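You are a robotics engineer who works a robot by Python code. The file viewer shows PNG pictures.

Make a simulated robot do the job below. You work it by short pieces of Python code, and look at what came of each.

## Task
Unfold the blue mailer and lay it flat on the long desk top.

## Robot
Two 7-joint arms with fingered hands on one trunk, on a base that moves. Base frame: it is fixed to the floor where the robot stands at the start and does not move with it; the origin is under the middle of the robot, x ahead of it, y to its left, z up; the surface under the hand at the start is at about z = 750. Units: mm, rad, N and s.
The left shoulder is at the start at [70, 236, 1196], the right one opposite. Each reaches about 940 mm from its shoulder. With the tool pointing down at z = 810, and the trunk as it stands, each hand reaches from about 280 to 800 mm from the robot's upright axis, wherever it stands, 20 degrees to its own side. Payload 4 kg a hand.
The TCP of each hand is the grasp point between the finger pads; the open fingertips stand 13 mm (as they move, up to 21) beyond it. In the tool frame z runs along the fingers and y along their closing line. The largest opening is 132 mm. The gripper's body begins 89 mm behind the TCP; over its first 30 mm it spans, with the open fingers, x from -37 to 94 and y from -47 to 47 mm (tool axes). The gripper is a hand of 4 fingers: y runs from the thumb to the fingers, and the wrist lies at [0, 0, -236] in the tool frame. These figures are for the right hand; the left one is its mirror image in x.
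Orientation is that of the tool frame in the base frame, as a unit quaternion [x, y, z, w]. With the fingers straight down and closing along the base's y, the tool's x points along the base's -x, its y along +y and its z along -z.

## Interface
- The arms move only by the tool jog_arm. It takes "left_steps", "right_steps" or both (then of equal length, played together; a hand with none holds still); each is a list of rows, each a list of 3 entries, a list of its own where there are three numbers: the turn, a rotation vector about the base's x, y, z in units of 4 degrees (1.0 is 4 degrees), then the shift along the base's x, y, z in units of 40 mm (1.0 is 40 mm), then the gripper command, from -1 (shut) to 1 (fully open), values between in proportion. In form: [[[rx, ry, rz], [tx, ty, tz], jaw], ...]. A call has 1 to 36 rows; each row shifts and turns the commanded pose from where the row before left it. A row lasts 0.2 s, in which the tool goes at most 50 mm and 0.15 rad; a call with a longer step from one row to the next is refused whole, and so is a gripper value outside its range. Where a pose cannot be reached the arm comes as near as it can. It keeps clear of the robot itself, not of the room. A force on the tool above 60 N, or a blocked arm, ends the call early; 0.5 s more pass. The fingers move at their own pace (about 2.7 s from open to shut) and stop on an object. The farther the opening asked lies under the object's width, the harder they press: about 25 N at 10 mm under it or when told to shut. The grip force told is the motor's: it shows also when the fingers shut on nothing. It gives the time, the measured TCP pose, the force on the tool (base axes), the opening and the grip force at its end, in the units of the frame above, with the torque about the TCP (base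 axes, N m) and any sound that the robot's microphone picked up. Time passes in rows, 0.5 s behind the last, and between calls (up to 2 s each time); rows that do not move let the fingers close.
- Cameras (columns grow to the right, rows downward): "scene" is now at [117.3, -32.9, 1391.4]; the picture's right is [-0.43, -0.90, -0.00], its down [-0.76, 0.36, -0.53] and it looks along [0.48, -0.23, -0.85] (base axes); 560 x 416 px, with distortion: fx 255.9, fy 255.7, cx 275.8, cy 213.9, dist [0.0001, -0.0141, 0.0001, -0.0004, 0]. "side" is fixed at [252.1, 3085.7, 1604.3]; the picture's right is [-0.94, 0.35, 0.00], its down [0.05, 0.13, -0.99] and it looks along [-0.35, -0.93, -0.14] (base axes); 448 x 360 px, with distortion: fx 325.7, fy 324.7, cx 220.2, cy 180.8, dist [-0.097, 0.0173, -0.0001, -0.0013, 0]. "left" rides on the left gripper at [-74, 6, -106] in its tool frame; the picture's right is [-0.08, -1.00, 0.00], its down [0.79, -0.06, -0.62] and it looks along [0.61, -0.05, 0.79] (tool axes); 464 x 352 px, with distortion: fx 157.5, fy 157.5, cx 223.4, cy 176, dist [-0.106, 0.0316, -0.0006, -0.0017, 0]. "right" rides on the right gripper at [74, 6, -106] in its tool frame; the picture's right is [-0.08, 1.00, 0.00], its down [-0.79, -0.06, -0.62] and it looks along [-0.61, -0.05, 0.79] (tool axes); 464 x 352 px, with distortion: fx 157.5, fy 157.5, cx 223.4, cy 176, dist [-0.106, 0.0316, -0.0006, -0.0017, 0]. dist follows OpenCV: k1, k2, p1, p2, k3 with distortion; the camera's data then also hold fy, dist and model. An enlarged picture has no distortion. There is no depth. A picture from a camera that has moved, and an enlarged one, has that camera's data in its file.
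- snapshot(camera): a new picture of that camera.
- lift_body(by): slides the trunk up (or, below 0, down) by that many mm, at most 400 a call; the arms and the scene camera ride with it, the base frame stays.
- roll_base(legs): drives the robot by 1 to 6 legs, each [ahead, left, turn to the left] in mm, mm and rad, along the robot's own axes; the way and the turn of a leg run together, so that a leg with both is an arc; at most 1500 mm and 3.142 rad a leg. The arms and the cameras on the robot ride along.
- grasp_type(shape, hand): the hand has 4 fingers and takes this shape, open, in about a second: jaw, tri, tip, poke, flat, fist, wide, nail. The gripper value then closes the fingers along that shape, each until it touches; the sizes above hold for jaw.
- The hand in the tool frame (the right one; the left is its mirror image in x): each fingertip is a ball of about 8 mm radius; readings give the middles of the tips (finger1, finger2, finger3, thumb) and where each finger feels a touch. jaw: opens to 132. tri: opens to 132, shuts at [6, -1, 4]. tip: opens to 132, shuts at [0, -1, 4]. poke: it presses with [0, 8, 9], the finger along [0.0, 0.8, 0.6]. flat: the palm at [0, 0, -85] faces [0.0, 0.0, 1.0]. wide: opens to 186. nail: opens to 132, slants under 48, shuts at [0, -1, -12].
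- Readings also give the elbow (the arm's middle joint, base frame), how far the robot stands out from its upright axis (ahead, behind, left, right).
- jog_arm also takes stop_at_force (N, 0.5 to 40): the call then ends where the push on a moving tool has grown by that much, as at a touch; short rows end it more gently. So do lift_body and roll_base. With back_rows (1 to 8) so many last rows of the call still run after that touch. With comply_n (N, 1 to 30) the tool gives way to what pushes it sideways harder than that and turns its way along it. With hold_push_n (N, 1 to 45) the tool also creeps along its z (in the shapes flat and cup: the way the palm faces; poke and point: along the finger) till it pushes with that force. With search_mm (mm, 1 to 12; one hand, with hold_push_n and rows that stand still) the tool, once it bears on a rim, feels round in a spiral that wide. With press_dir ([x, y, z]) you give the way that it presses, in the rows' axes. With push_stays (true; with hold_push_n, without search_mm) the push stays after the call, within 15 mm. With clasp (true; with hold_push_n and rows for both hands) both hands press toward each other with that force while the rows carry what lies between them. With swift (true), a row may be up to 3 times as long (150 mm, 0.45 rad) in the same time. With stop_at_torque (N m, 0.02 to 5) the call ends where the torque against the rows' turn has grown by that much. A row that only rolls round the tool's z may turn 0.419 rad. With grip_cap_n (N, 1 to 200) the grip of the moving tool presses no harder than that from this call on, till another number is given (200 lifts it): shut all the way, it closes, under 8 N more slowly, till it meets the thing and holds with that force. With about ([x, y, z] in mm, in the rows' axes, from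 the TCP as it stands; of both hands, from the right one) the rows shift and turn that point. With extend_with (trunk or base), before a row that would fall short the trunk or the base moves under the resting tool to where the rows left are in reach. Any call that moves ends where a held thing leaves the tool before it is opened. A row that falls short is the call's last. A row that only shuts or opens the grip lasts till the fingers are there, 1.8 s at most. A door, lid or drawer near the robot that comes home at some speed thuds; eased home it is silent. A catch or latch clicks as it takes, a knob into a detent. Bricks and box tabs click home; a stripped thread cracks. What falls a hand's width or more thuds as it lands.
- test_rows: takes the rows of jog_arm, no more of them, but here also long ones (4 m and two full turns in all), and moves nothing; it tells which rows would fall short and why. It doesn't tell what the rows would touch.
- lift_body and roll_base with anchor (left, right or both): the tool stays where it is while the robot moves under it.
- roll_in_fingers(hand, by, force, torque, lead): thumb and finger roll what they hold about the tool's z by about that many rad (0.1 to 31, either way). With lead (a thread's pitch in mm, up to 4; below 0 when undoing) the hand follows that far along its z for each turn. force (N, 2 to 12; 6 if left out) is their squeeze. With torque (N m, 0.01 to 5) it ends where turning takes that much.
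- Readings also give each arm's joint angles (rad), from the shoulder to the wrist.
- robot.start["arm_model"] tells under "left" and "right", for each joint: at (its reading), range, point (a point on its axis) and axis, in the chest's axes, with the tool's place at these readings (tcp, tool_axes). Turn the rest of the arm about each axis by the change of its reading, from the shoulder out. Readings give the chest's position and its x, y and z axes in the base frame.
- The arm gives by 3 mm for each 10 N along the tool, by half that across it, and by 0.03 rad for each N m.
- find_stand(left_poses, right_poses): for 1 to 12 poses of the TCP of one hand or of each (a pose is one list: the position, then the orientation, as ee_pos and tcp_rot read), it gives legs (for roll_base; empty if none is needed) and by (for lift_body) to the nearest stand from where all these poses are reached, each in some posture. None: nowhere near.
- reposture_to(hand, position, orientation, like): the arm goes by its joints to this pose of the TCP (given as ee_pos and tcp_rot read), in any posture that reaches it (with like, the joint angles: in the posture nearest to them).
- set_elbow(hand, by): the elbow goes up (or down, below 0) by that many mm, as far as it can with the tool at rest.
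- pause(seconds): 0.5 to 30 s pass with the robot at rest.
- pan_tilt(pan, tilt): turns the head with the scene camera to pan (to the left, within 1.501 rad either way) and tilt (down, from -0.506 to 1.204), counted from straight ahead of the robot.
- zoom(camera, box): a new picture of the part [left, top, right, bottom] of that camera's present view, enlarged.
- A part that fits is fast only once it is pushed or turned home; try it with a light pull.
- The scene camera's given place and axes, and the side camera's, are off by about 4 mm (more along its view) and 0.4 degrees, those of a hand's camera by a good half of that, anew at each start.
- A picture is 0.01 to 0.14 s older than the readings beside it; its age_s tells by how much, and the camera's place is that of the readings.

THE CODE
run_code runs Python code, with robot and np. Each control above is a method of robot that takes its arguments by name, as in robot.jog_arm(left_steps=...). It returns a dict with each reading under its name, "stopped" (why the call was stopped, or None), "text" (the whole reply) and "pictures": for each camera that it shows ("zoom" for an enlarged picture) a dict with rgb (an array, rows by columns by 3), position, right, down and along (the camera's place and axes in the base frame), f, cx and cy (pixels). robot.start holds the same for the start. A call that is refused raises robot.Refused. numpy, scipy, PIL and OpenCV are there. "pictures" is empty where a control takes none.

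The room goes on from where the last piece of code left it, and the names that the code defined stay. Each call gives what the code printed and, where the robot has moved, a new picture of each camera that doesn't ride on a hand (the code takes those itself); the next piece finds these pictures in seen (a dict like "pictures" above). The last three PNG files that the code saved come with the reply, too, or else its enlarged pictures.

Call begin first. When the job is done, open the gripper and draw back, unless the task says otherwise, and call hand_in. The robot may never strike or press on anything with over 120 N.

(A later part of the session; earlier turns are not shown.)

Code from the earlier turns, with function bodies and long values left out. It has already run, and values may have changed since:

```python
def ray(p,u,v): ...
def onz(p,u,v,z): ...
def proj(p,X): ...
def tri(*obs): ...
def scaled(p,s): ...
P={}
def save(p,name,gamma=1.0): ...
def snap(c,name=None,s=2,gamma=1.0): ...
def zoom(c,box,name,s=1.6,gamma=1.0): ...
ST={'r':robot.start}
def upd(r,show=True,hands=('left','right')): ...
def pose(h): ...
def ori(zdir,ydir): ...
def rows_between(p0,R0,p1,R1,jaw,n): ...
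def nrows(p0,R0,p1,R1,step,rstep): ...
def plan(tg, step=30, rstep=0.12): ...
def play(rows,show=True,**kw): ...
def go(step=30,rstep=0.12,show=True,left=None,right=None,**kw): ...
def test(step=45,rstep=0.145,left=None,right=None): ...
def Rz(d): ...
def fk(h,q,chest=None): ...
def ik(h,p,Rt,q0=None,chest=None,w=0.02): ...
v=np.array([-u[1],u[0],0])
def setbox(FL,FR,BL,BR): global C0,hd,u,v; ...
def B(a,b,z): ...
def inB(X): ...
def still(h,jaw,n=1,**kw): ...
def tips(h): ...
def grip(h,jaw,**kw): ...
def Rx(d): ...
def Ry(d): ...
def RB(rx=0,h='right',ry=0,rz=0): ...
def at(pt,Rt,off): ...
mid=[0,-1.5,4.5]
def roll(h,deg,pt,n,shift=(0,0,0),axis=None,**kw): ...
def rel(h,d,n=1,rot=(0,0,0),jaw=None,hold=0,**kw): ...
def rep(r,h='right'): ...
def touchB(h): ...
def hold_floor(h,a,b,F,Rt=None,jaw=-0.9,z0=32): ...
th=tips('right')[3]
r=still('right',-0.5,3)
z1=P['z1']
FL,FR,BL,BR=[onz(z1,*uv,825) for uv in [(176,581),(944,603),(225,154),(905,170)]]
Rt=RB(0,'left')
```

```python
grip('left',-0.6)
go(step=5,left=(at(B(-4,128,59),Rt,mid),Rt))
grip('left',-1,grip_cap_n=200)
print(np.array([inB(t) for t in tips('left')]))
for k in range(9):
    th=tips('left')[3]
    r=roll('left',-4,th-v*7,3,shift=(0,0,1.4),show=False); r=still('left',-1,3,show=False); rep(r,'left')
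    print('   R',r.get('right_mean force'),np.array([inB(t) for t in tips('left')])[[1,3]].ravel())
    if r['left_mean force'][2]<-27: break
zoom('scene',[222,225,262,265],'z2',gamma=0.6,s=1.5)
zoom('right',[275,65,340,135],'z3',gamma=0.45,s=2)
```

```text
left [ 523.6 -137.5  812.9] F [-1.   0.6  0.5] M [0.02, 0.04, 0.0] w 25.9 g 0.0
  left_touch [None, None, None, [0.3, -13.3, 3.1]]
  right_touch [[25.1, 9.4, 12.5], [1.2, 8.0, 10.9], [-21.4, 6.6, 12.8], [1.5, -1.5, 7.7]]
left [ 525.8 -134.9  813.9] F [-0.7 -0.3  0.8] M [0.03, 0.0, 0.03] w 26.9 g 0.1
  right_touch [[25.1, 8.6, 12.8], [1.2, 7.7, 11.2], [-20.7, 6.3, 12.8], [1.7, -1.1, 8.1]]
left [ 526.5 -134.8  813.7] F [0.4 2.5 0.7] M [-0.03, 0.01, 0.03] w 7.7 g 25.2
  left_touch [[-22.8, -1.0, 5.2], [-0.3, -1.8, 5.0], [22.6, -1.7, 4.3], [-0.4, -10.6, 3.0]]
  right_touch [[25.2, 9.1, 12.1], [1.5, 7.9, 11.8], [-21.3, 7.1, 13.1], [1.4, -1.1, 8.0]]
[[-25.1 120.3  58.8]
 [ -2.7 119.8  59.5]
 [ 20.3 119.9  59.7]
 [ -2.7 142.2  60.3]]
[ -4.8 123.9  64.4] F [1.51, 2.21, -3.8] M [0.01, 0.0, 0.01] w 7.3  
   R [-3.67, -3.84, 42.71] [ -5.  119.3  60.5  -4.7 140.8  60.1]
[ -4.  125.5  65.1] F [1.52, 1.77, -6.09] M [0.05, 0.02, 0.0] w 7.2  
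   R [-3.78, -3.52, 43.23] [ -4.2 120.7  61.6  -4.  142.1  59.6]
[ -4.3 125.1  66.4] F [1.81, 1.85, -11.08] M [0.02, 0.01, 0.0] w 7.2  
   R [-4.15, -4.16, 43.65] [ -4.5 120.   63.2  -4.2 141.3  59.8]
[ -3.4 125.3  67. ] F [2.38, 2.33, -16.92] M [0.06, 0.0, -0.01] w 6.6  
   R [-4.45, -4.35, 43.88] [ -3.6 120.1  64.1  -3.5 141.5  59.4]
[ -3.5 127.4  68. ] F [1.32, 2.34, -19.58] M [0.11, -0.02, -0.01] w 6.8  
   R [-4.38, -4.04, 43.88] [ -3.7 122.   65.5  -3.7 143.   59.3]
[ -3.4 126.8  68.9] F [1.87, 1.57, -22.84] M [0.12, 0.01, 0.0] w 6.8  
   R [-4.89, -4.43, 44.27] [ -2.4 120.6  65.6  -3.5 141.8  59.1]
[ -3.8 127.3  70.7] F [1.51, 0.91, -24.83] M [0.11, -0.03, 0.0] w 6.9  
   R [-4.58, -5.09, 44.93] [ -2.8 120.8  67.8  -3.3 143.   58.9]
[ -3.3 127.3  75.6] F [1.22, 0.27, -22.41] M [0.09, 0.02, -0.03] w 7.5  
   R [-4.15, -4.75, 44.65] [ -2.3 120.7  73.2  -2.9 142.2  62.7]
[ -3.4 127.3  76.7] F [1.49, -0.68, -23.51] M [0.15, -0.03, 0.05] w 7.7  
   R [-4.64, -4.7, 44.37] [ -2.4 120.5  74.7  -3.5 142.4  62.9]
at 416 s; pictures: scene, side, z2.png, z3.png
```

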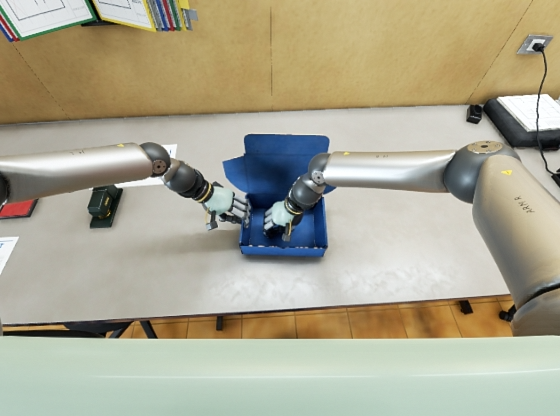

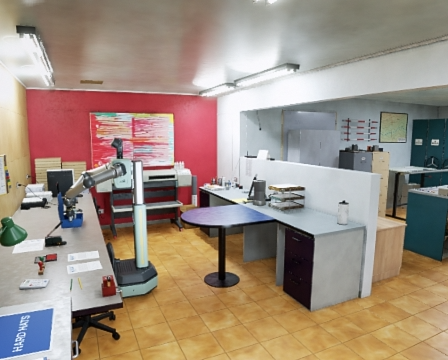

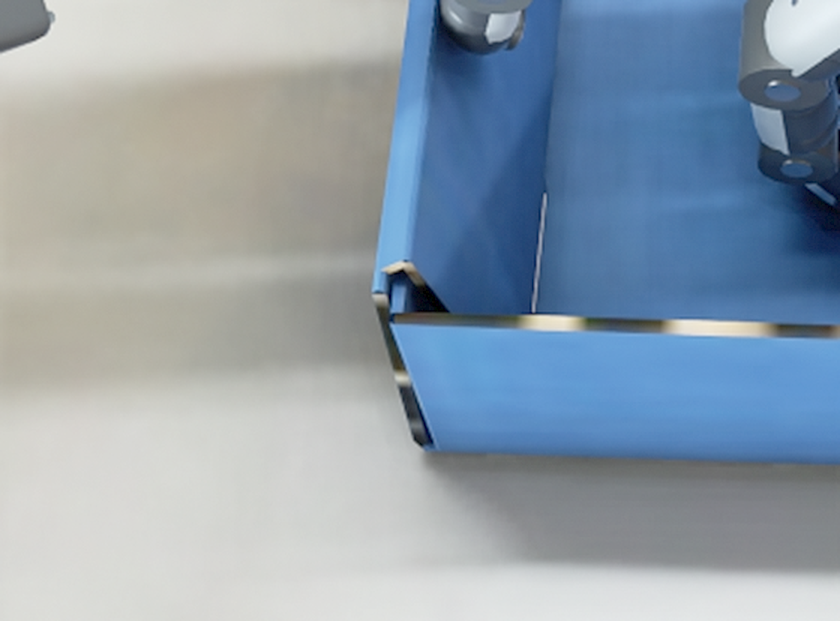

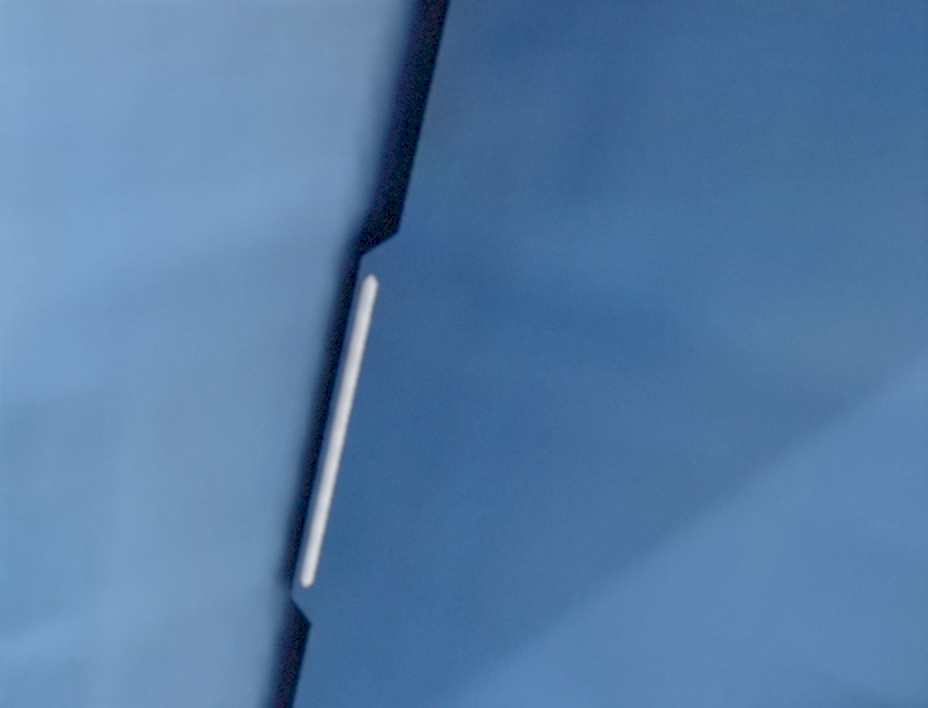

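```python
grip('left',-0.5)
zoom('scene',[222,225,262,265],'z2',gamma=0.6,s=1.5)
rel('left',[0,3,45],5,show=False)
go(step=15,left=(B(-15,225,150),RB(-10,'left')),show=False)
zoom('scene',[225,180,345,275],'z1',gamma=0.6,s=2)
snap('right',gamma=0.5)
```

```text
left [ 525.4 -132.1  825. ] F [0.5 0.6 0.1] M [-0.01, 0.01, 0.01] w 32.9 g 0.0
  right_touch [[25.3, 7.5, 13.5], [1.8, 8.4, 11.5], [-21.0, 7.4, 11.9], [1.8, -1.2, 6.8]]
at 423 s; pictures: scene, side, z2.png, z1.png, right.png
```

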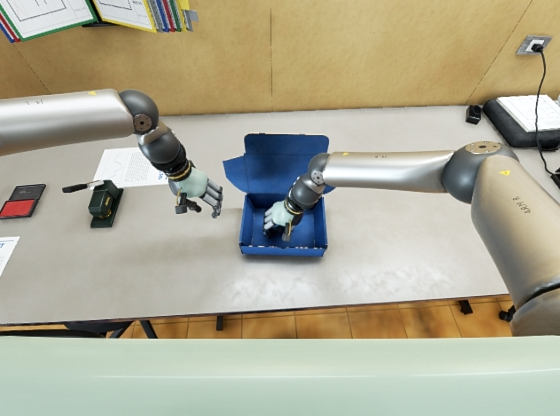

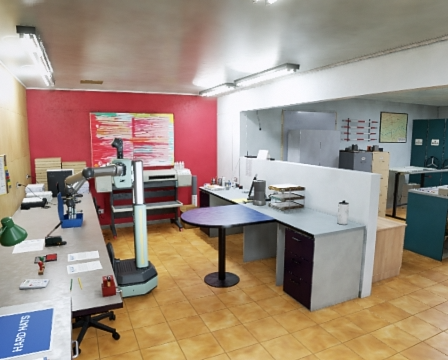

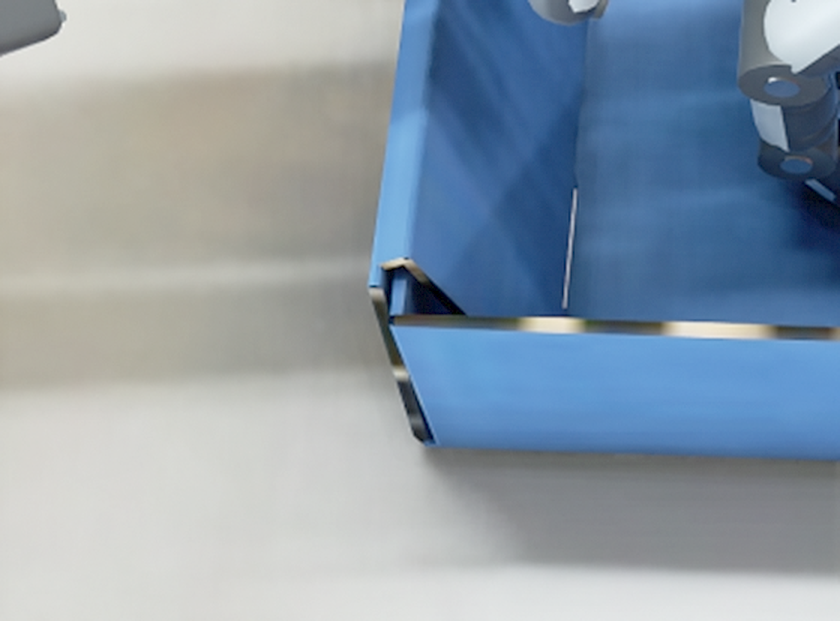

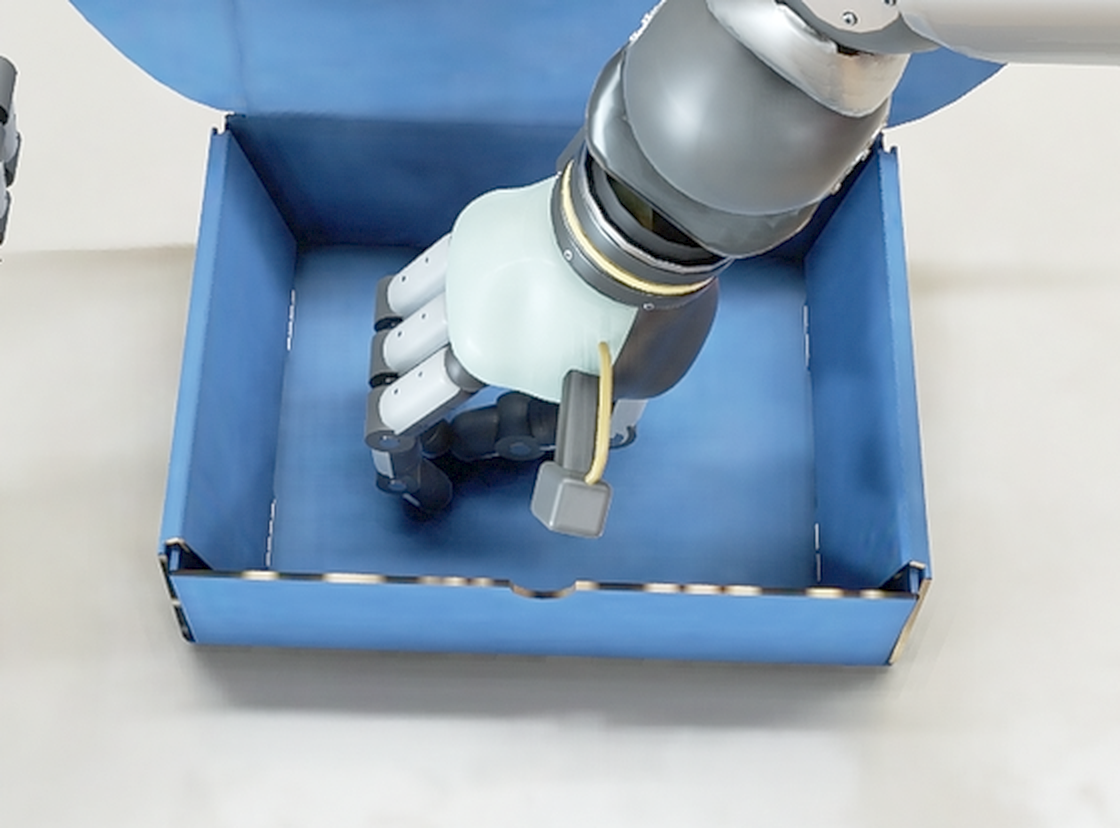

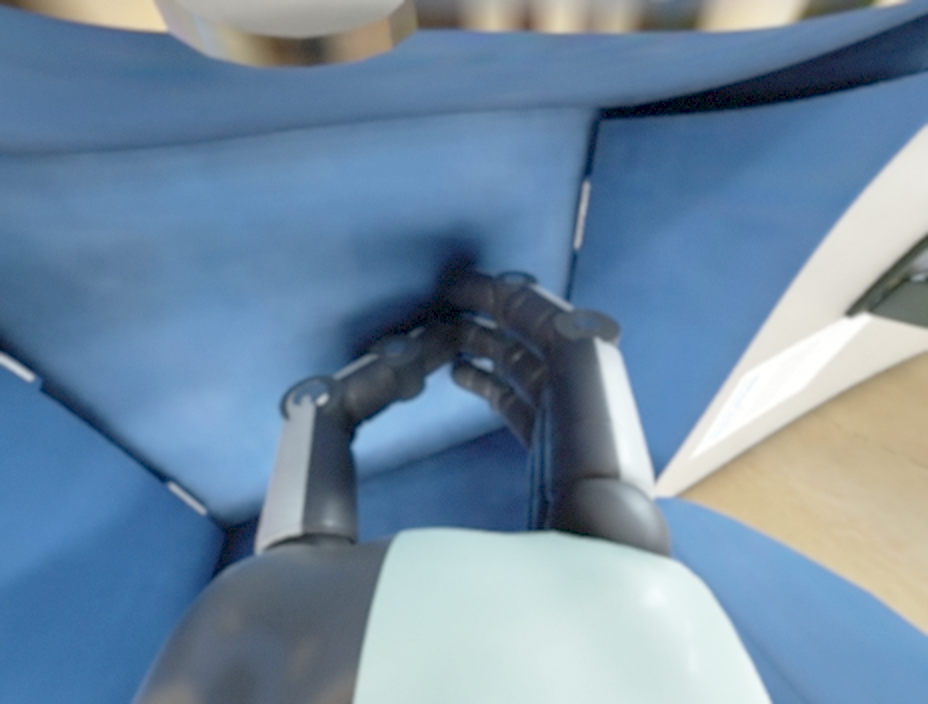

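```python
z1=P['z1']
FL,FR,BL,BR=[onz(z1,*uv,825) for uv in [(159,556),(932,578),(212,131),(897,147)]]
setbox(FL,FR,BL,BR)
grip('left',-0.2)
ft=np.array(ST['r']['left_fingertips']); f2=[0,ft[:3,1].mean(),ft[:3,2].mean()]; print(f2)
Rt=RB(-15,'left')
go(step=15,left=[(at(B(-3,103,125),Rt,f2),Rt),(at(B(-3,103,79),Rt,f2),Rt)],stop_at_force=4)
print(np.array([inB(t) for t in tips('left')]))
r=go(step=2,left=(at(B(-3,120,79),Rt,f2),Rt),stop_at_force=2,show=False)
print(np.array([inB(t) for t in tips('left')]),touchB('left'))
for k in range(5):
    r=rel('left',v*2,2,hold=3,show=False); rep(r,'left'); print('   R',r.get('right_mean force'),inB(tips('left')[1]),touchB('left')[1:2])
    if r['left_mean force'][1]<-19: break
zoom('scene',[222,225,262,265],'z2',gamma=0.6,s=1.5)
snap('right',gamma=0.5)
```

```text
centre [ 526.3 -254.   750. ] hd -1.7097503258356284 -2.008004672322521 W 253.85134688729013 D 174.8525071208566
left [515.6 -32.3 899.2] F [ 0.7 -0.2 -0.3] M [-0.03, -0.01, -0.01] w 52.1 g 0.0
  right_touch [[25.1, 8.8, 12.7], [1.3, 8.2, 10.7], [-21.2, 6.6, 11.9], [2.0, -1.0, 7.5]]
[0, np.float64(34.26666666666667), np.float64(5.066666666666666)]
left [ 529.2 -117.7  824.8] F [ 0.4 -0.4  0.2] M [0.0, -0.01, 0.01] w 52.1 g 0.1
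  right_touch [[24.8, 7.9, 13.3], [0.7, 7.9, 11.0], [-21.2, 7.2, 12.4], [1.8, -1.0, 7.7]]
[[-24.6 102.   79.2]
 [ -1.1 102.1  79.5]
 [ 21.3 101.7  78.5]
 [ -1.  170.2  61.8]]
[[-26.1 116.1  78.2]
 [ -3.1 115.9  79.1]
 [ 19.5 116.   79.2]
 [ -2.8 185.1  62.7]] [None, [-3.0, 122.1, 77.0], [20.8, 122.3, 76.4], None]
[ -3.1 151.7  75.4] F [0.87, -2.52, 0.1] M [-0.04, -0.06, -0.01] w 53.3  
   R [-3.31, -2.86, 44.67] [ -3.3 116.4  79.2] [[-2.9, 122.9, 76.2]]
[ -3.2 152.3  75.8] F [0.26, -4.84, 0.51] M [0.0, 0.03, 0.0] w 52.6  
   R [-3.08, -2.52, 44.67] [ -3.4 117.   79.7] [[-2.9, 123.5, 77.7]]
[ -3.  152.6  75.9] F [-0.46, -7.44, 1.38] M [-0.05, 0.01, 0.02] w 52.6  
   R [-3.06, -2.25, 44.03] [ -3.3 117.3  79.7] [[-2.8, 122.8, 76.4]]
[ -2.7 153.1  75.8] F [-0.38, -8.86, 1.92] M [-0.06, -0.04, 0.0] w 52.9  
   R [-2.73, -2.03, 44.12] [ -3.1 117.8  79.6] [[-2.9, 123.6, 76.9]]
[ -3.1 153.6  76.6] F [0.59, -10.49, 1.51] M [-0.04, -0.01, 0.02] w 52.9  
   R [-2.74, -2.01, 44.16] [ -3.5 118.3  80.4] [[-3.5, 123.5, 76.8]]
at 440 s; pictures: scene, side, z2.png, right.png
```

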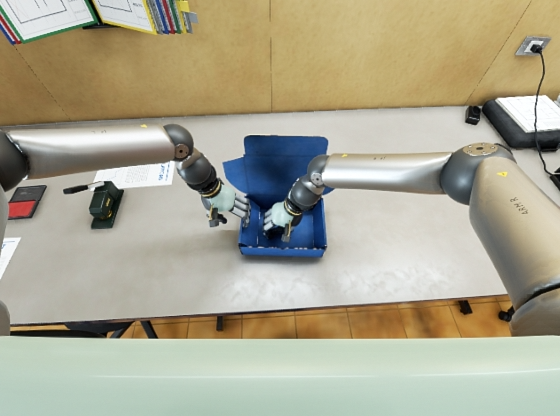

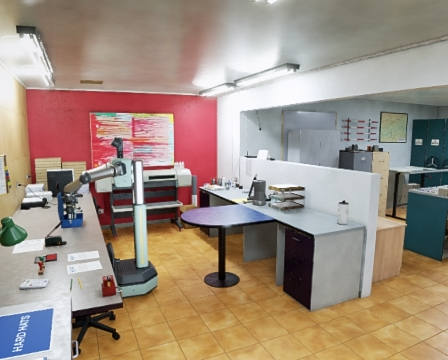

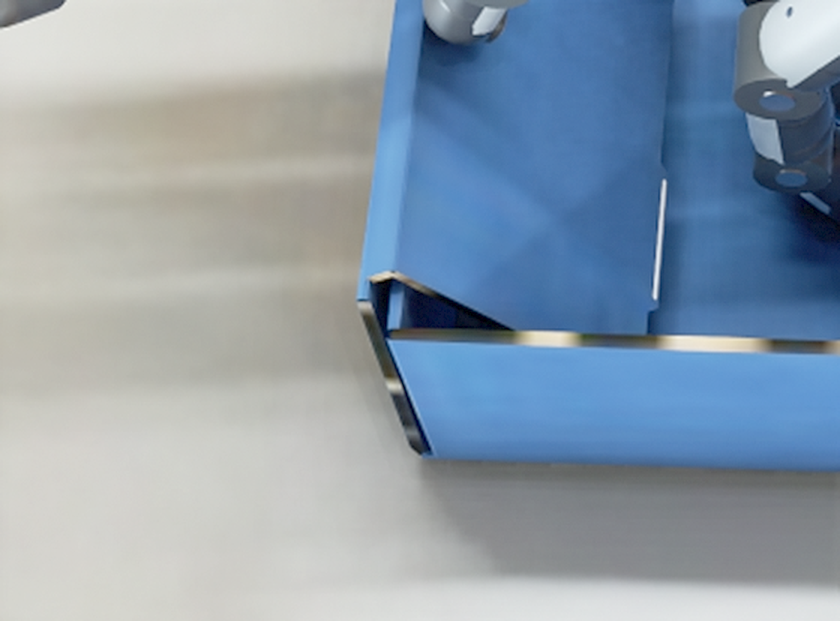

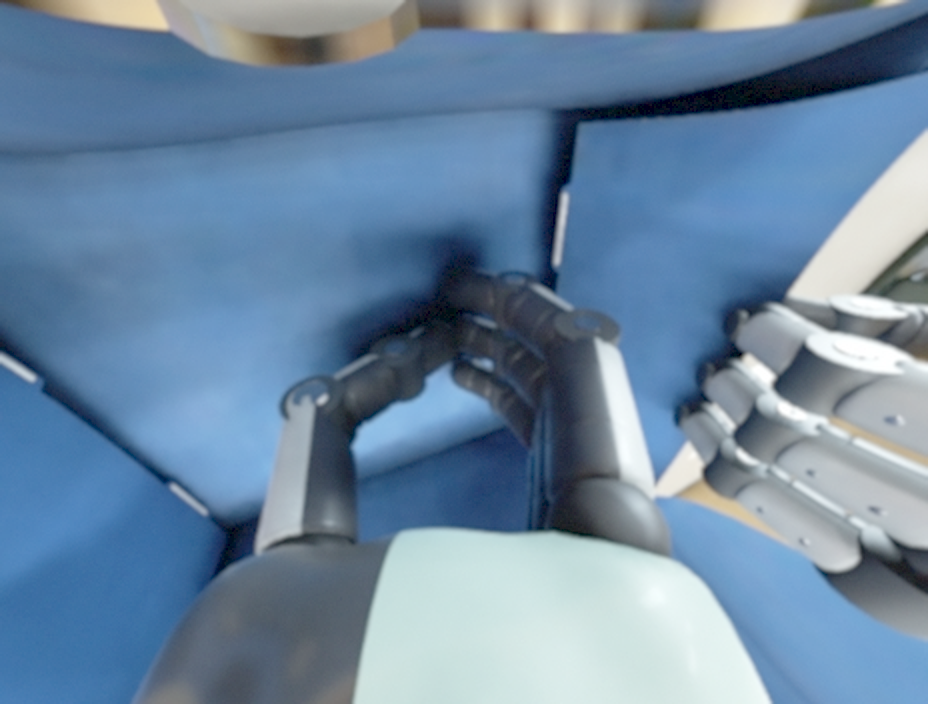

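```python
r=rel('left',-v*12,4,hold=2,show=False); rep(r,'left')
zoom('scene',[222,215,282,265],'z1',gamma=0.6,s=1.5)
rel('right',[0,4,32],6,show=False)
hold_floor('right',-4,-20,22,RB(5,'right'))
r=go(step=2,left=(at(B(-3,120,80),Rt,f2),Rt),stop_at_force=2,show=False)
print(np.array([inB(t) for t in tips('left')]),touchB('left'))
for k in range(9):
    r=rel('left',v*2,2,hold=3,show=False); rep(r,'left'); print('   R',r.get('right_mean force'),inB(tips('left')[1]),touchB('left')[1:2])
    if r['left_mean force'][1]<-15: break
zoom('scene',[222,215,282,265],'z2',gamma=0.6,s=1.5)
snap('right',gamma=0.5)
```

```text
[ -3.9 149.1  74.9] F [0.16, -2.63, 2.14] M [-0.05, -0.05, 0.0] w 51.1  
[ -3.4 -20.2  17.8] F [-3.08, -4.4, 19.66] M [-0.32, 0.06, -0.04] w 7.0  
[[-27.  117.   80. ]
 [ -3.4 117.5  79.9]
 [ 19.5 116.9  80.5]
 [ -3.2 186.2  63.7]] [[-26.8, 123.4, 77.5], [-4.1, 122.7, 76.5], [20.0, 123.8, 78.0], None]
[ -2.9 152.8  76.2] F [-0.24, -4.16, 1.06] M [-0.05, 0.01, -0.02] w 52.8  
   R [-3.49, -0.94, 20.68] [ -2.9 118.1  79.8] [[-3.1, 124.1, 77.0]]
[ -2.9 153.1  76.7] F [0.13, -5.49, 1.01] M [0.0, -0.01, 0.03] w 52.5  
   R [-3.74, -2.53, 23.35] [ -2.9 118.4  80.4] [[-3.4, 123.5, 77.7]]
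[ -2.5 153.6  76.5] F [-0.1, -7.32, 1.66] M [-0.07, 0.0, 0.0] w 53.0  
   R [-3.77, -2.41, 23.12] [ -2.5 118.9  80.2] [[-2.1, 123.6, 77.0]]
[ -1.2 155.   75.3] F [-0.1, -8.26, 2.44] M [-0.06, -0.03, 0.02] w 52.6  
   R [-2.43, -1.08, 21.36] [ -1.1 120.4  79. ] [[-1.3, 125.6, 75.4]]
[ -2.7 155.6  77. ] F [0.13, -9.29, 2.33] M [-0.1, 0.0, 0.01] w 53.1  
   R [-1.93, -0.31, 23.01] [ -2.4 120.6  80. ] [[-2.6, 125.4, 76.7]]
[ -3.9 158.1  78.9] F [-0.46, -10.84, 5.55] M [-0.17, 0.01, 0.04] w 52.7  
   R [-1.5, 0.52, 22.19] [ -5.1 123.   83.2] [[-3.2, 128.1, 78.8]]
[ -2.5 160.4  79. ] F [-0.23, -9.91, 7.23] M [-0.27, -0.03, 0.06] w 52.3  
   R [-1.32, 0.48, 21.44] [ -2.6 126.2  83.4] [[-3.3, 129.6, 77.4]]
[ -2.6 161.7  80.2] F [-0.15, -10.28, 8.19] M [-0.29, 0.11, 0.06] w 52.5  
   R [-1.23, 0.83, 21.54] [ -2.7 127.5  84.7] [[-3.8, 128.0, 78.0]]
[ -2.6 163.3  80.8] F [-0.01, -10.65, 8.8] M [-0.33, 0.02, 0.02] w 53.0  
   R [-0.68, 0.92, 21.24] [ -2.5 127.8  85.2] [[-3.4, 127.1, 77.7]]
at 464 s; pictures: scene, side, z1.png, z2.png, right.png
```

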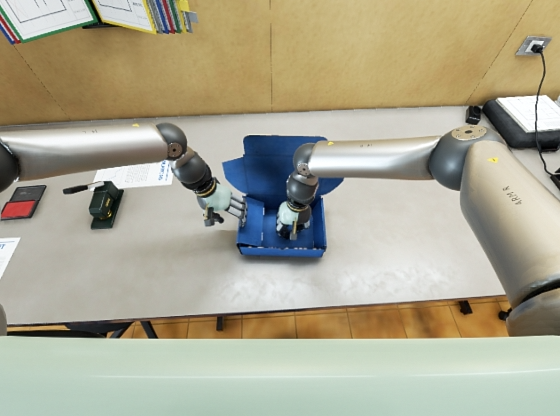

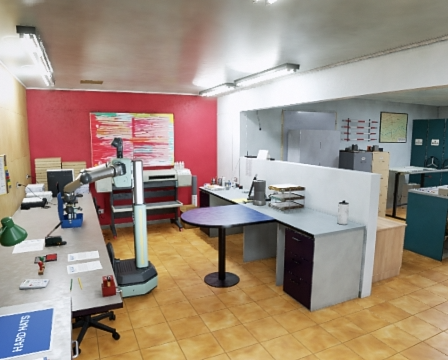

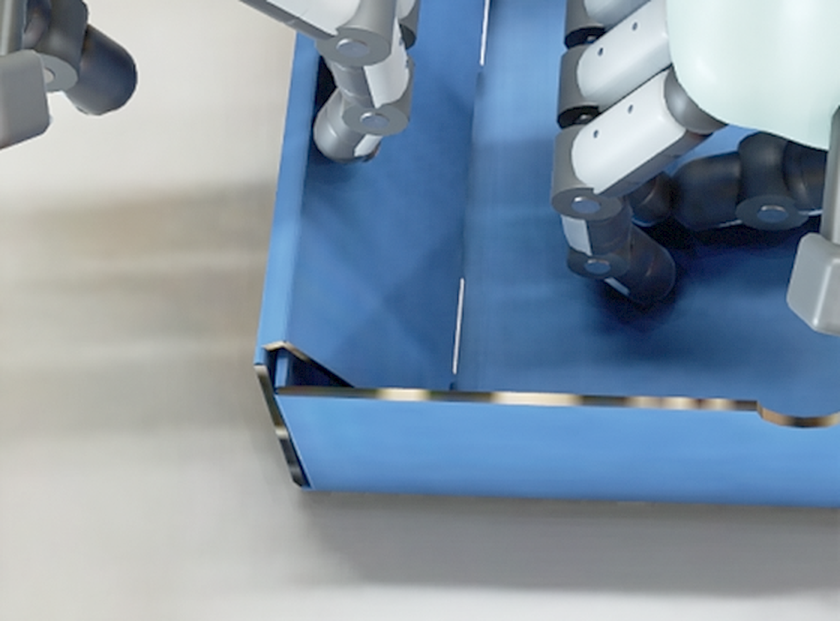

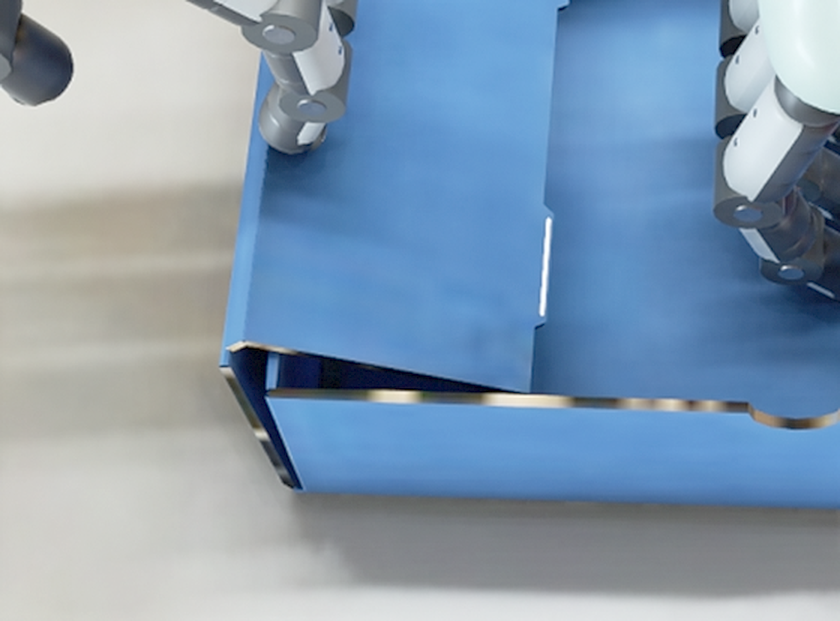

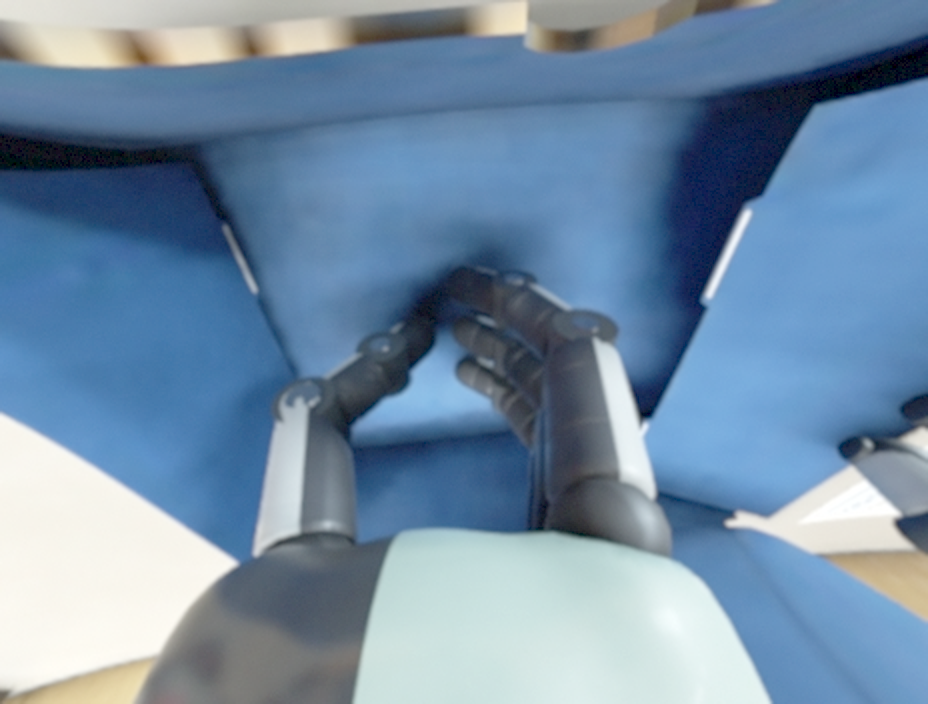

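```python
for k in range(4):
    r=rel('left',v*2.5+[0,0,0.3],2,hold=3,show=False); rep(r,'left'); print('   ',inB(tips('left')[1]),touchB('left')[1:2])
zoom('scene',[222,215,282,265],'z1',gamma=0.6,s=1.5)
rel('left',[0,-3,30],6,show=False)
go(step=15,left=(B(-15,215,150),RB(0,'left')),show=False)
zoom('scene',[222,215,282,265],'z2',gamma=0.6,s=1.5)
snap('right',gamma=0.5)
```

```text
[ -2.2 166.2  82.6] F [-0.63, -8.94, 10.55] M [-0.47, 0.03, 0.03] w 52.5  
    [ -2.7 132.4  87.5] [[-4.4, 129.5, 78.3]]
[ -2.3 171.6  81.2] F [-1.59, -6.37, 14.1] M [-0.55, 0.05, -0.02] w 51.3  
    [ -2.5 138.   85. ] [[-3.7, 134.5, 76.4]]
[ -3.  175.1  81.5] F [-1.59, -3.64, 14.54] M [-0.55, 0.02, 0.02] w 52.0  
    [ -3.1 144.2  86.7] [[-3.9, 140.1, 77.0]]
[ -2.4 178.5  82.1] F [-1.38, 0.15, 13.64] M [-0.47, 0.06, -0.02] w 52.0  
    [ -3.  144.9  87.2] [[-3.2, 141.7, 77.2]]
at 472 s; pictures: scene, side, z1.png, z2.png, right.png
```

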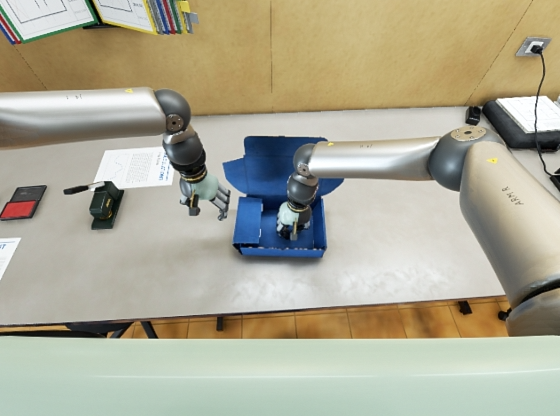

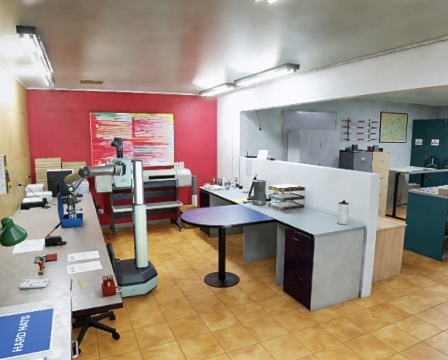

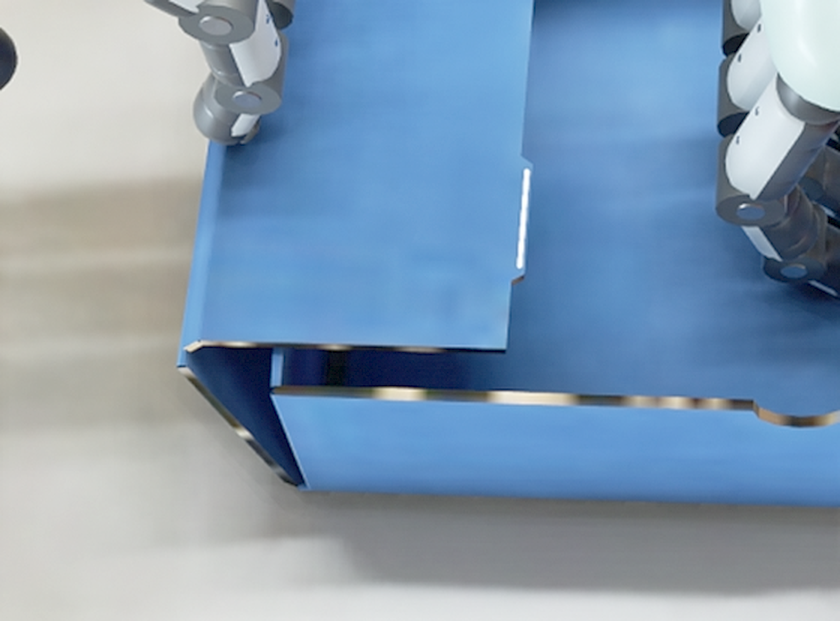

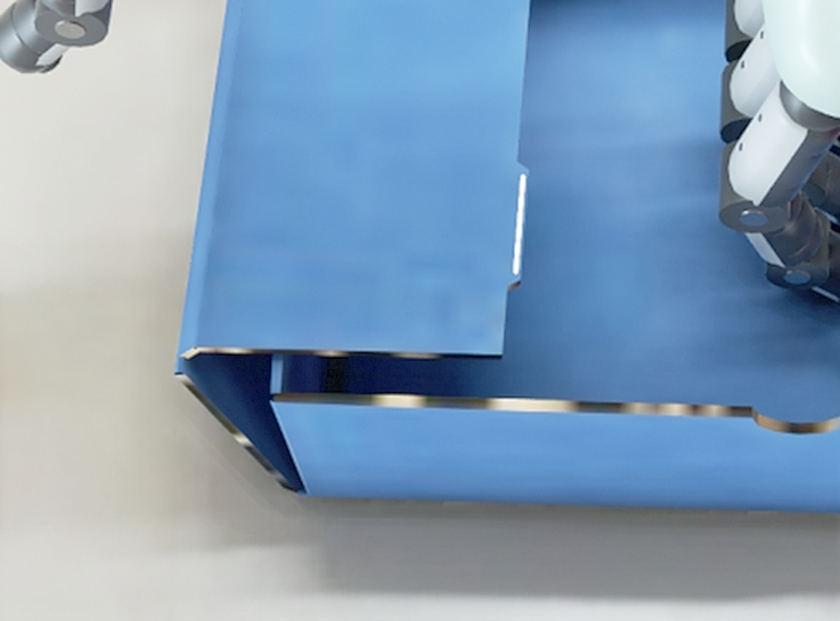

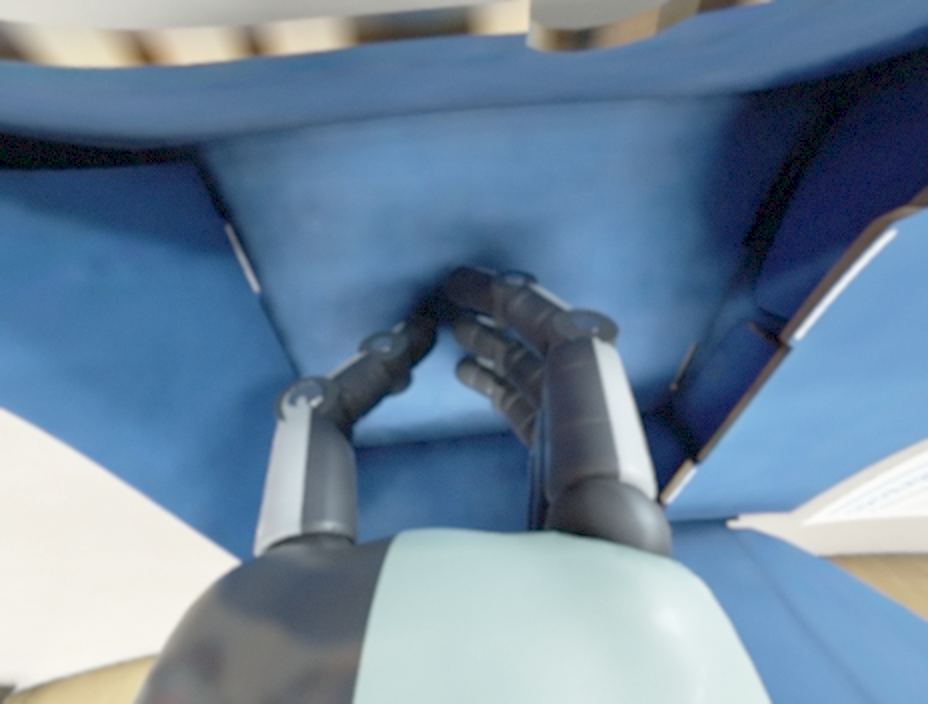

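```python
rel('right',[0,0,30],6,show=False)
go(step=15,right=[(B(-5,-20,140),RB(5)),(B(-10,-200,150),RB(15),-0.2)],show=False)
zoom('scene',[225,180,345,275],'z1',gamma=0.6,s=2)
```

```text
at 479 s; pictures: scene, side, z1.png
```

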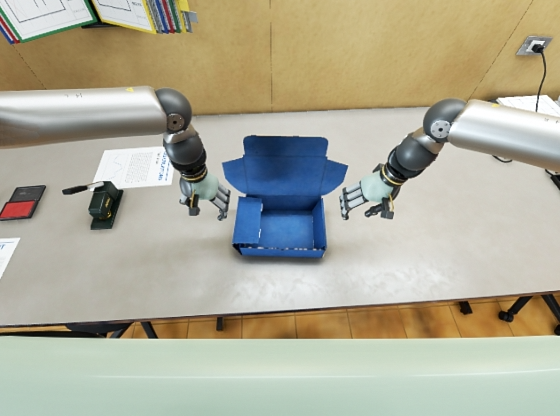

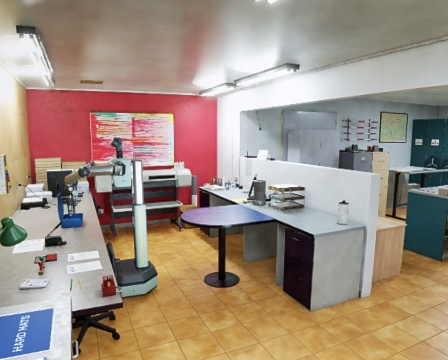

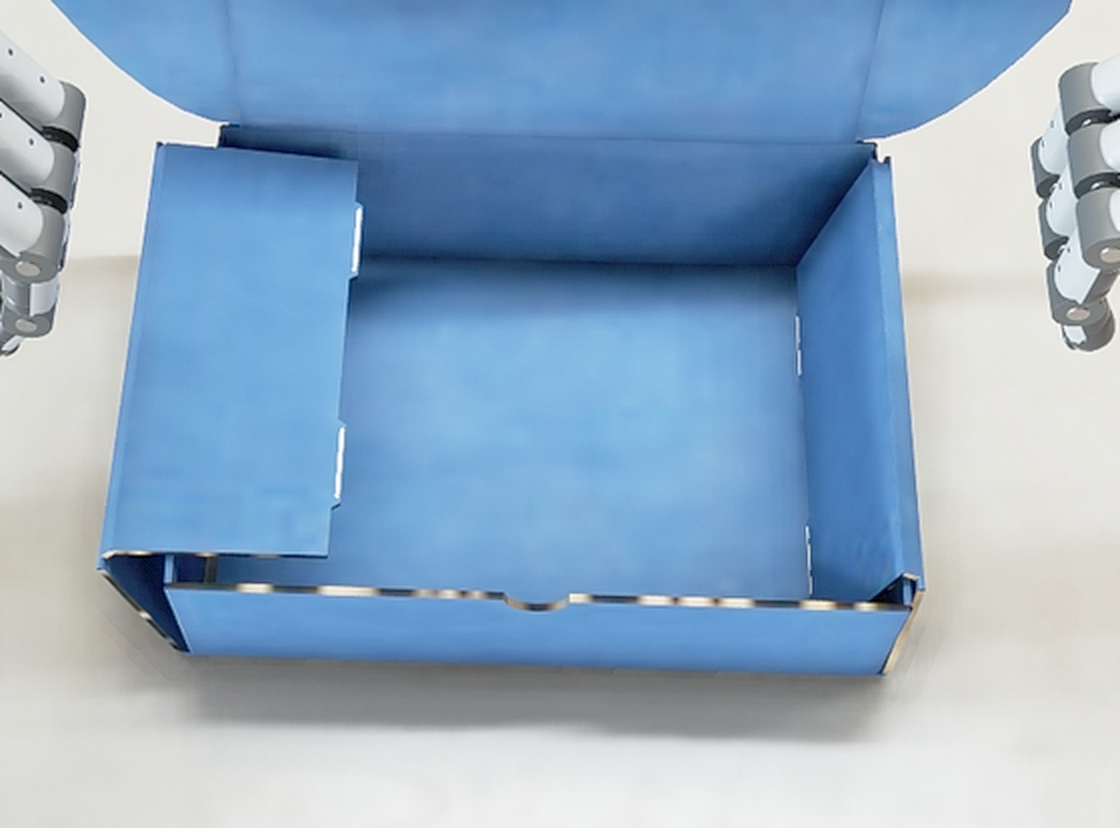

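```python
z1=P['z1']
FR,BR=onz(z1,924,590,825),onz(z1,890,158,825); print(inB(FR),inB(BR),inB(onz(z1,328,555,828)),inB(onz(z1,184,652,752)),inB(onz(z1,884,674,752)))
C0=C0+v*((inB(FR)[1]+inB(BR)[1])/2+127)
go(step=20,left=[(B(-5,120,150),RB(0,'left'),-0.9),(B(-5,10,140),RB(0,'left'))],show=False)
grip('left',-0.9)
hold_floor('left',-4,10,25)
ft=np.array(ST['r']['right_fingertips']); f2=[0,ft[:3,1].mean(),ft[:3,2].mean()]; print(f2)
Rt=RB(15)
go(step=15,right=[(at(B(-3,-103,125),Rt,f2),Rt),(at(B(-3,-103,78),Rt,f2),Rt)],stop_at_force=4)
r=go(step=2,right=(at(B(-3,-122,78),Rt,f2),Rt),stop_at_force=2,show=False)
print(np.array([inB(t) for t in tips('right')]),touchB('right'))
for k in range(10):
    r=rel('right',-v*2,2,hold=3,show=False); rep(r); print('   L',r.get('left_mean force'),inB(tips('right')[1]),touchB('right')[1:2])
    if r['right_mean force'][1]>16: break
zoom('scene',[285,215,345,265],'z2',gamma=0.6,s=1.5)
snap('left',gamma=0.5)
```

```text
[ -86.9 -124.7   75. ] [  88.  -125.6   75. ] [-81.5  71.3  78. ] [-84.8 127.2   2. ] [ -85.8 -122.8    2. ]
left [ 522.8 -240.2  889.4] F [ 0.4 -0.6 -0.2] M [0.0, -0.01, -0.01] w 5.8 g 0.1
[-4.4  9.1 17.1] F [-3.76, 1.48, 21.91] M [0.19, 0.17, 0.01] w 6.0  
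[0, np.float64(33.4), np.float64(4.733333333333333)]
right [ 520.7 -386.9  823.7] F [0.2 0.6 1. ] M [-0.03, 0.0, 0.0] w 52.7 g 0.0
  left_touch [[-24.2, 11.3, 13.5], [-1.2, 10.1, 14.2], [21.8, 10.1, 14.0], [-0.7, -13.6, 15.7]]
[[ -24.8 -108.9   77.1]
 [  -1.4 -108.5   76.6]
 [  20.9 -108.4   77.1]
 [  -1.5 -177.8   60.2]] []
[  -1.7 -144.8   73.4] F [0.69, 2.67, 0.42] M [0.02, 0.03, 0.03] w 54.0  
   L [-4.64, 0.95, 25.16] [  -1.5 -109.4   77.4] [[-1.8, -116.8, 75.9]]
[  -1.8 -144.8   73.5] F [0.04, 5.28, 1.62] M [0.02, 0.04, 0.04] w 52.7  
   L [-4.49, 0.66, 24.7] [  -1.2 -109.9   76.4] [[-1.3, -116.0, 74.7]]
[  -1.7 -145.2   73.1] F [-0.25, 8.43, 1.1] M [0.01, -0.03, 0.03] w 53.8  
   L [-4.68, 0.46, 24.6] [  -2.5 -108.9   77.3] [[-1.8, -115.7, 74.5]]
[  -0.8 -146.    74.8] F [0.1, 9.73, 2.02] M [0.04, 0.01, -0.01] w 53.2  
   L [-3.83, -0.72, 24.26] [  -1.5 -109.7   79.1] [[-0.8, -116.4, 77.1]]
[  -0.5 -147.9   74.7] F [0.15, 11.55, 1.29] M [0.04, 0.03, -0.05] w 53.3  
   L [-2.79, -1.29, 24.21] [  -1.2 -111.6   79. ] [[0.1, -118.5, 75.9]]
[  -1.1 -148.9   74.1] F [0.64, 12.84, 2.99] M [0.06, -0.01, -0.08] w 53.2  
   L [-1.76, -2.77, 24.78] [  -0.4 -113.7   78. ] [[-0.8, -118.7, 75.2]]
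[  -0.6 -150.6   75.1] F [0.88, 14.0, 2.65] M [0.1, 0.05, -0.04] w 53.2  
   L [-1.54, -3.26, 23.83] [  -0.6 -117.    79.5] [[-1.2, -120.9, 76.8]]
[   0.5 -150.2   75.4] F [-0.57, 14.84, 3.24] M [0.09, 0.01, 0.0] w 53.2  
   L [-1.69, -3.37, 24.74] [   0.3 -115.6   79.8] [[0.2, -120.8, 76.0]]
[   1.2 -153.6   74.9] F [0.03, 15.14, 4.48] M [0.08, 0.0, -0.07] w 53.0  
   L [-0.4, -5.7, 22.72] [   1.1 -118.5   80.1] [[1.5, -123.8, 76.5]]
[   0.2 -154.6   76.9] F [0.79, 15.31, 4.79] M [0.14, -0.04, -0.12] w 52.7  
   L [-1.37, -2.58, 26.81] [  -0.3 -119.6   81.6] [[0.9, -124.5, 76.7]]
at 513 s; pictures: scene, side, z2.png, left.png
```

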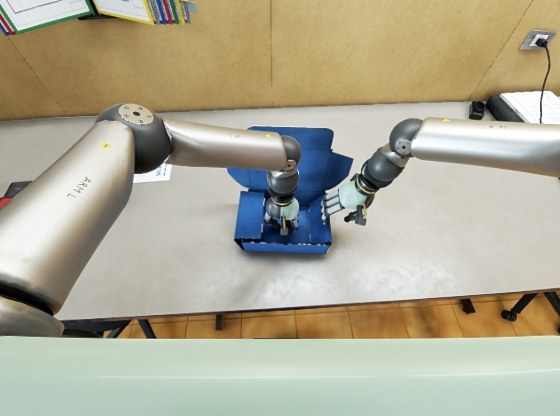

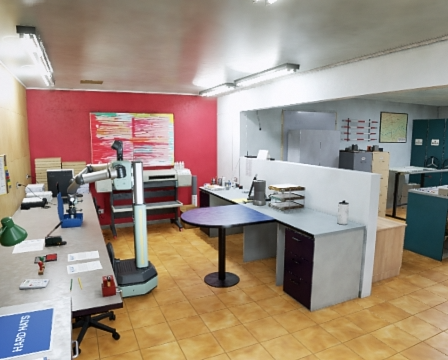

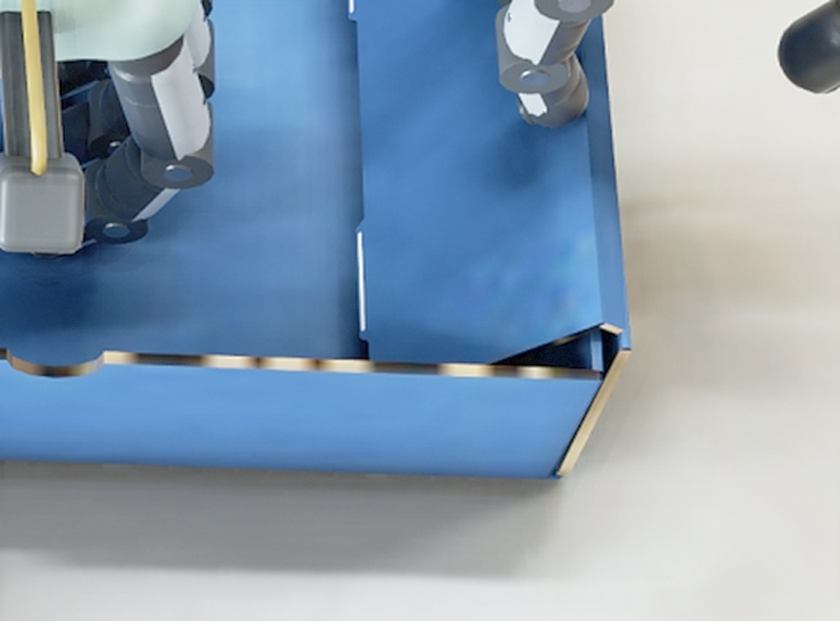

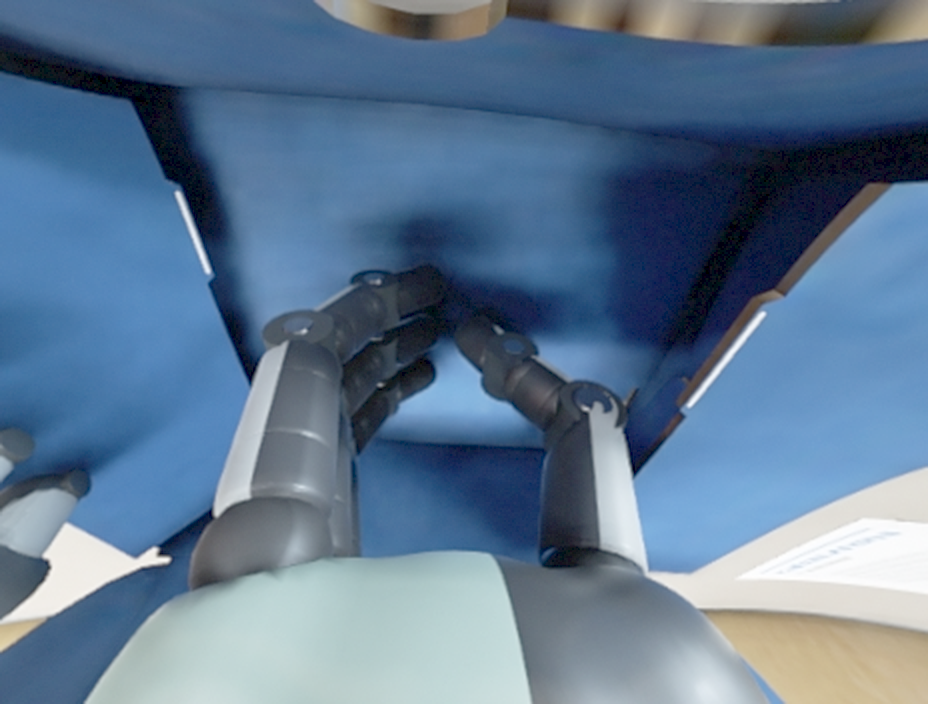

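```python
for k in range(9):
    r=rel('right',-v*2+[0,0,0.1],2,hold=3,show=False); rep(r); print('   L',r.get('left_mean force'),inB(tips('right')[1]),touchB('right')[1:2])
    if r['right_mean force'][1]>20 or r['right_mean force'][1]<5: break
zoom('scene',[285,215,345,265],'z2',gamma=0.6,s=1.5)
snap('left',gamma=0.5)
```

```text
[   0.8 -158.    75.9] F [0.32, 13.66, 5.02] M [0.16, 0.03, -0.07] w 52.4  
   L [-0.45, -3.87, 26.25] [   1.5 -123.5   80.6] [[0.7, -129.4, 76.1]]
[   0.9 -158.3   76.5] F [-0.08, 14.56, 4.67] M [0.12, 0.03, -0.05] w 53.6  
   L [0.02, -5.0, 24.45] [   1.2 -123.7   80.8] [[1.0, -128.3, 76.4]]
[   0.  -161.7   77.1] F [-0.47, 14.2, 7.16] M [0.22, -0.03, -0.04] w 53.4  
   L [0.34, -4.51, 25.43] [   0.2 -127.1   81.4] [[-0.3, -130.3, 76.5]]
[  -0.2 -162.6   78.3] F [-0.78, 14.5, 7.98] M [0.29, 0.07, -0.03] w 52.9  
   L [0.65, -4.4, 24.56] [   0.2 -128.1   83.2] [[-1.5, -131.0, 77.0]]
[   1.2 -163.3   78.8] F [-0.37, 14.93, 9.29] M [0.44, 0.07, -0.06] w 53.0  
   L [0.04, -3.41, 26.17] [   1.5 -128.7   83.9] [[0.0, -129.1, 75.8]]
[   1.4 -167.7   82.1] F [-1.18, 12.94, 12.76] M [0.56, 0.07, -0.04] w 52.8  
   L [0.37, -4.38, 24.7] [   1.8 -133.2   87.3] [[-0.5, -130.7, 77.8]]
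[   1.6 -174.7   81.2] F [-1.63, 5.91, 16.65] M [0.57, 0.08, -0.03] w 49.6  
   L [1.1, -3.35, 25.04] [   1.3 -144.9   85.4] [[1.2, -143.8, 76.8]]
[   1.4 -179.2   83.3] F [-1.81, -2.04, 16.52] M [0.59, 0.19, 0.06] w 52.6  
   L [0.35, -2.8, 25.3] [   1.6 -145.2   87.6] [[2.2, -141.9, 78.2]]
at 525 s; pictures: scene, side, z2.png, left.png
```

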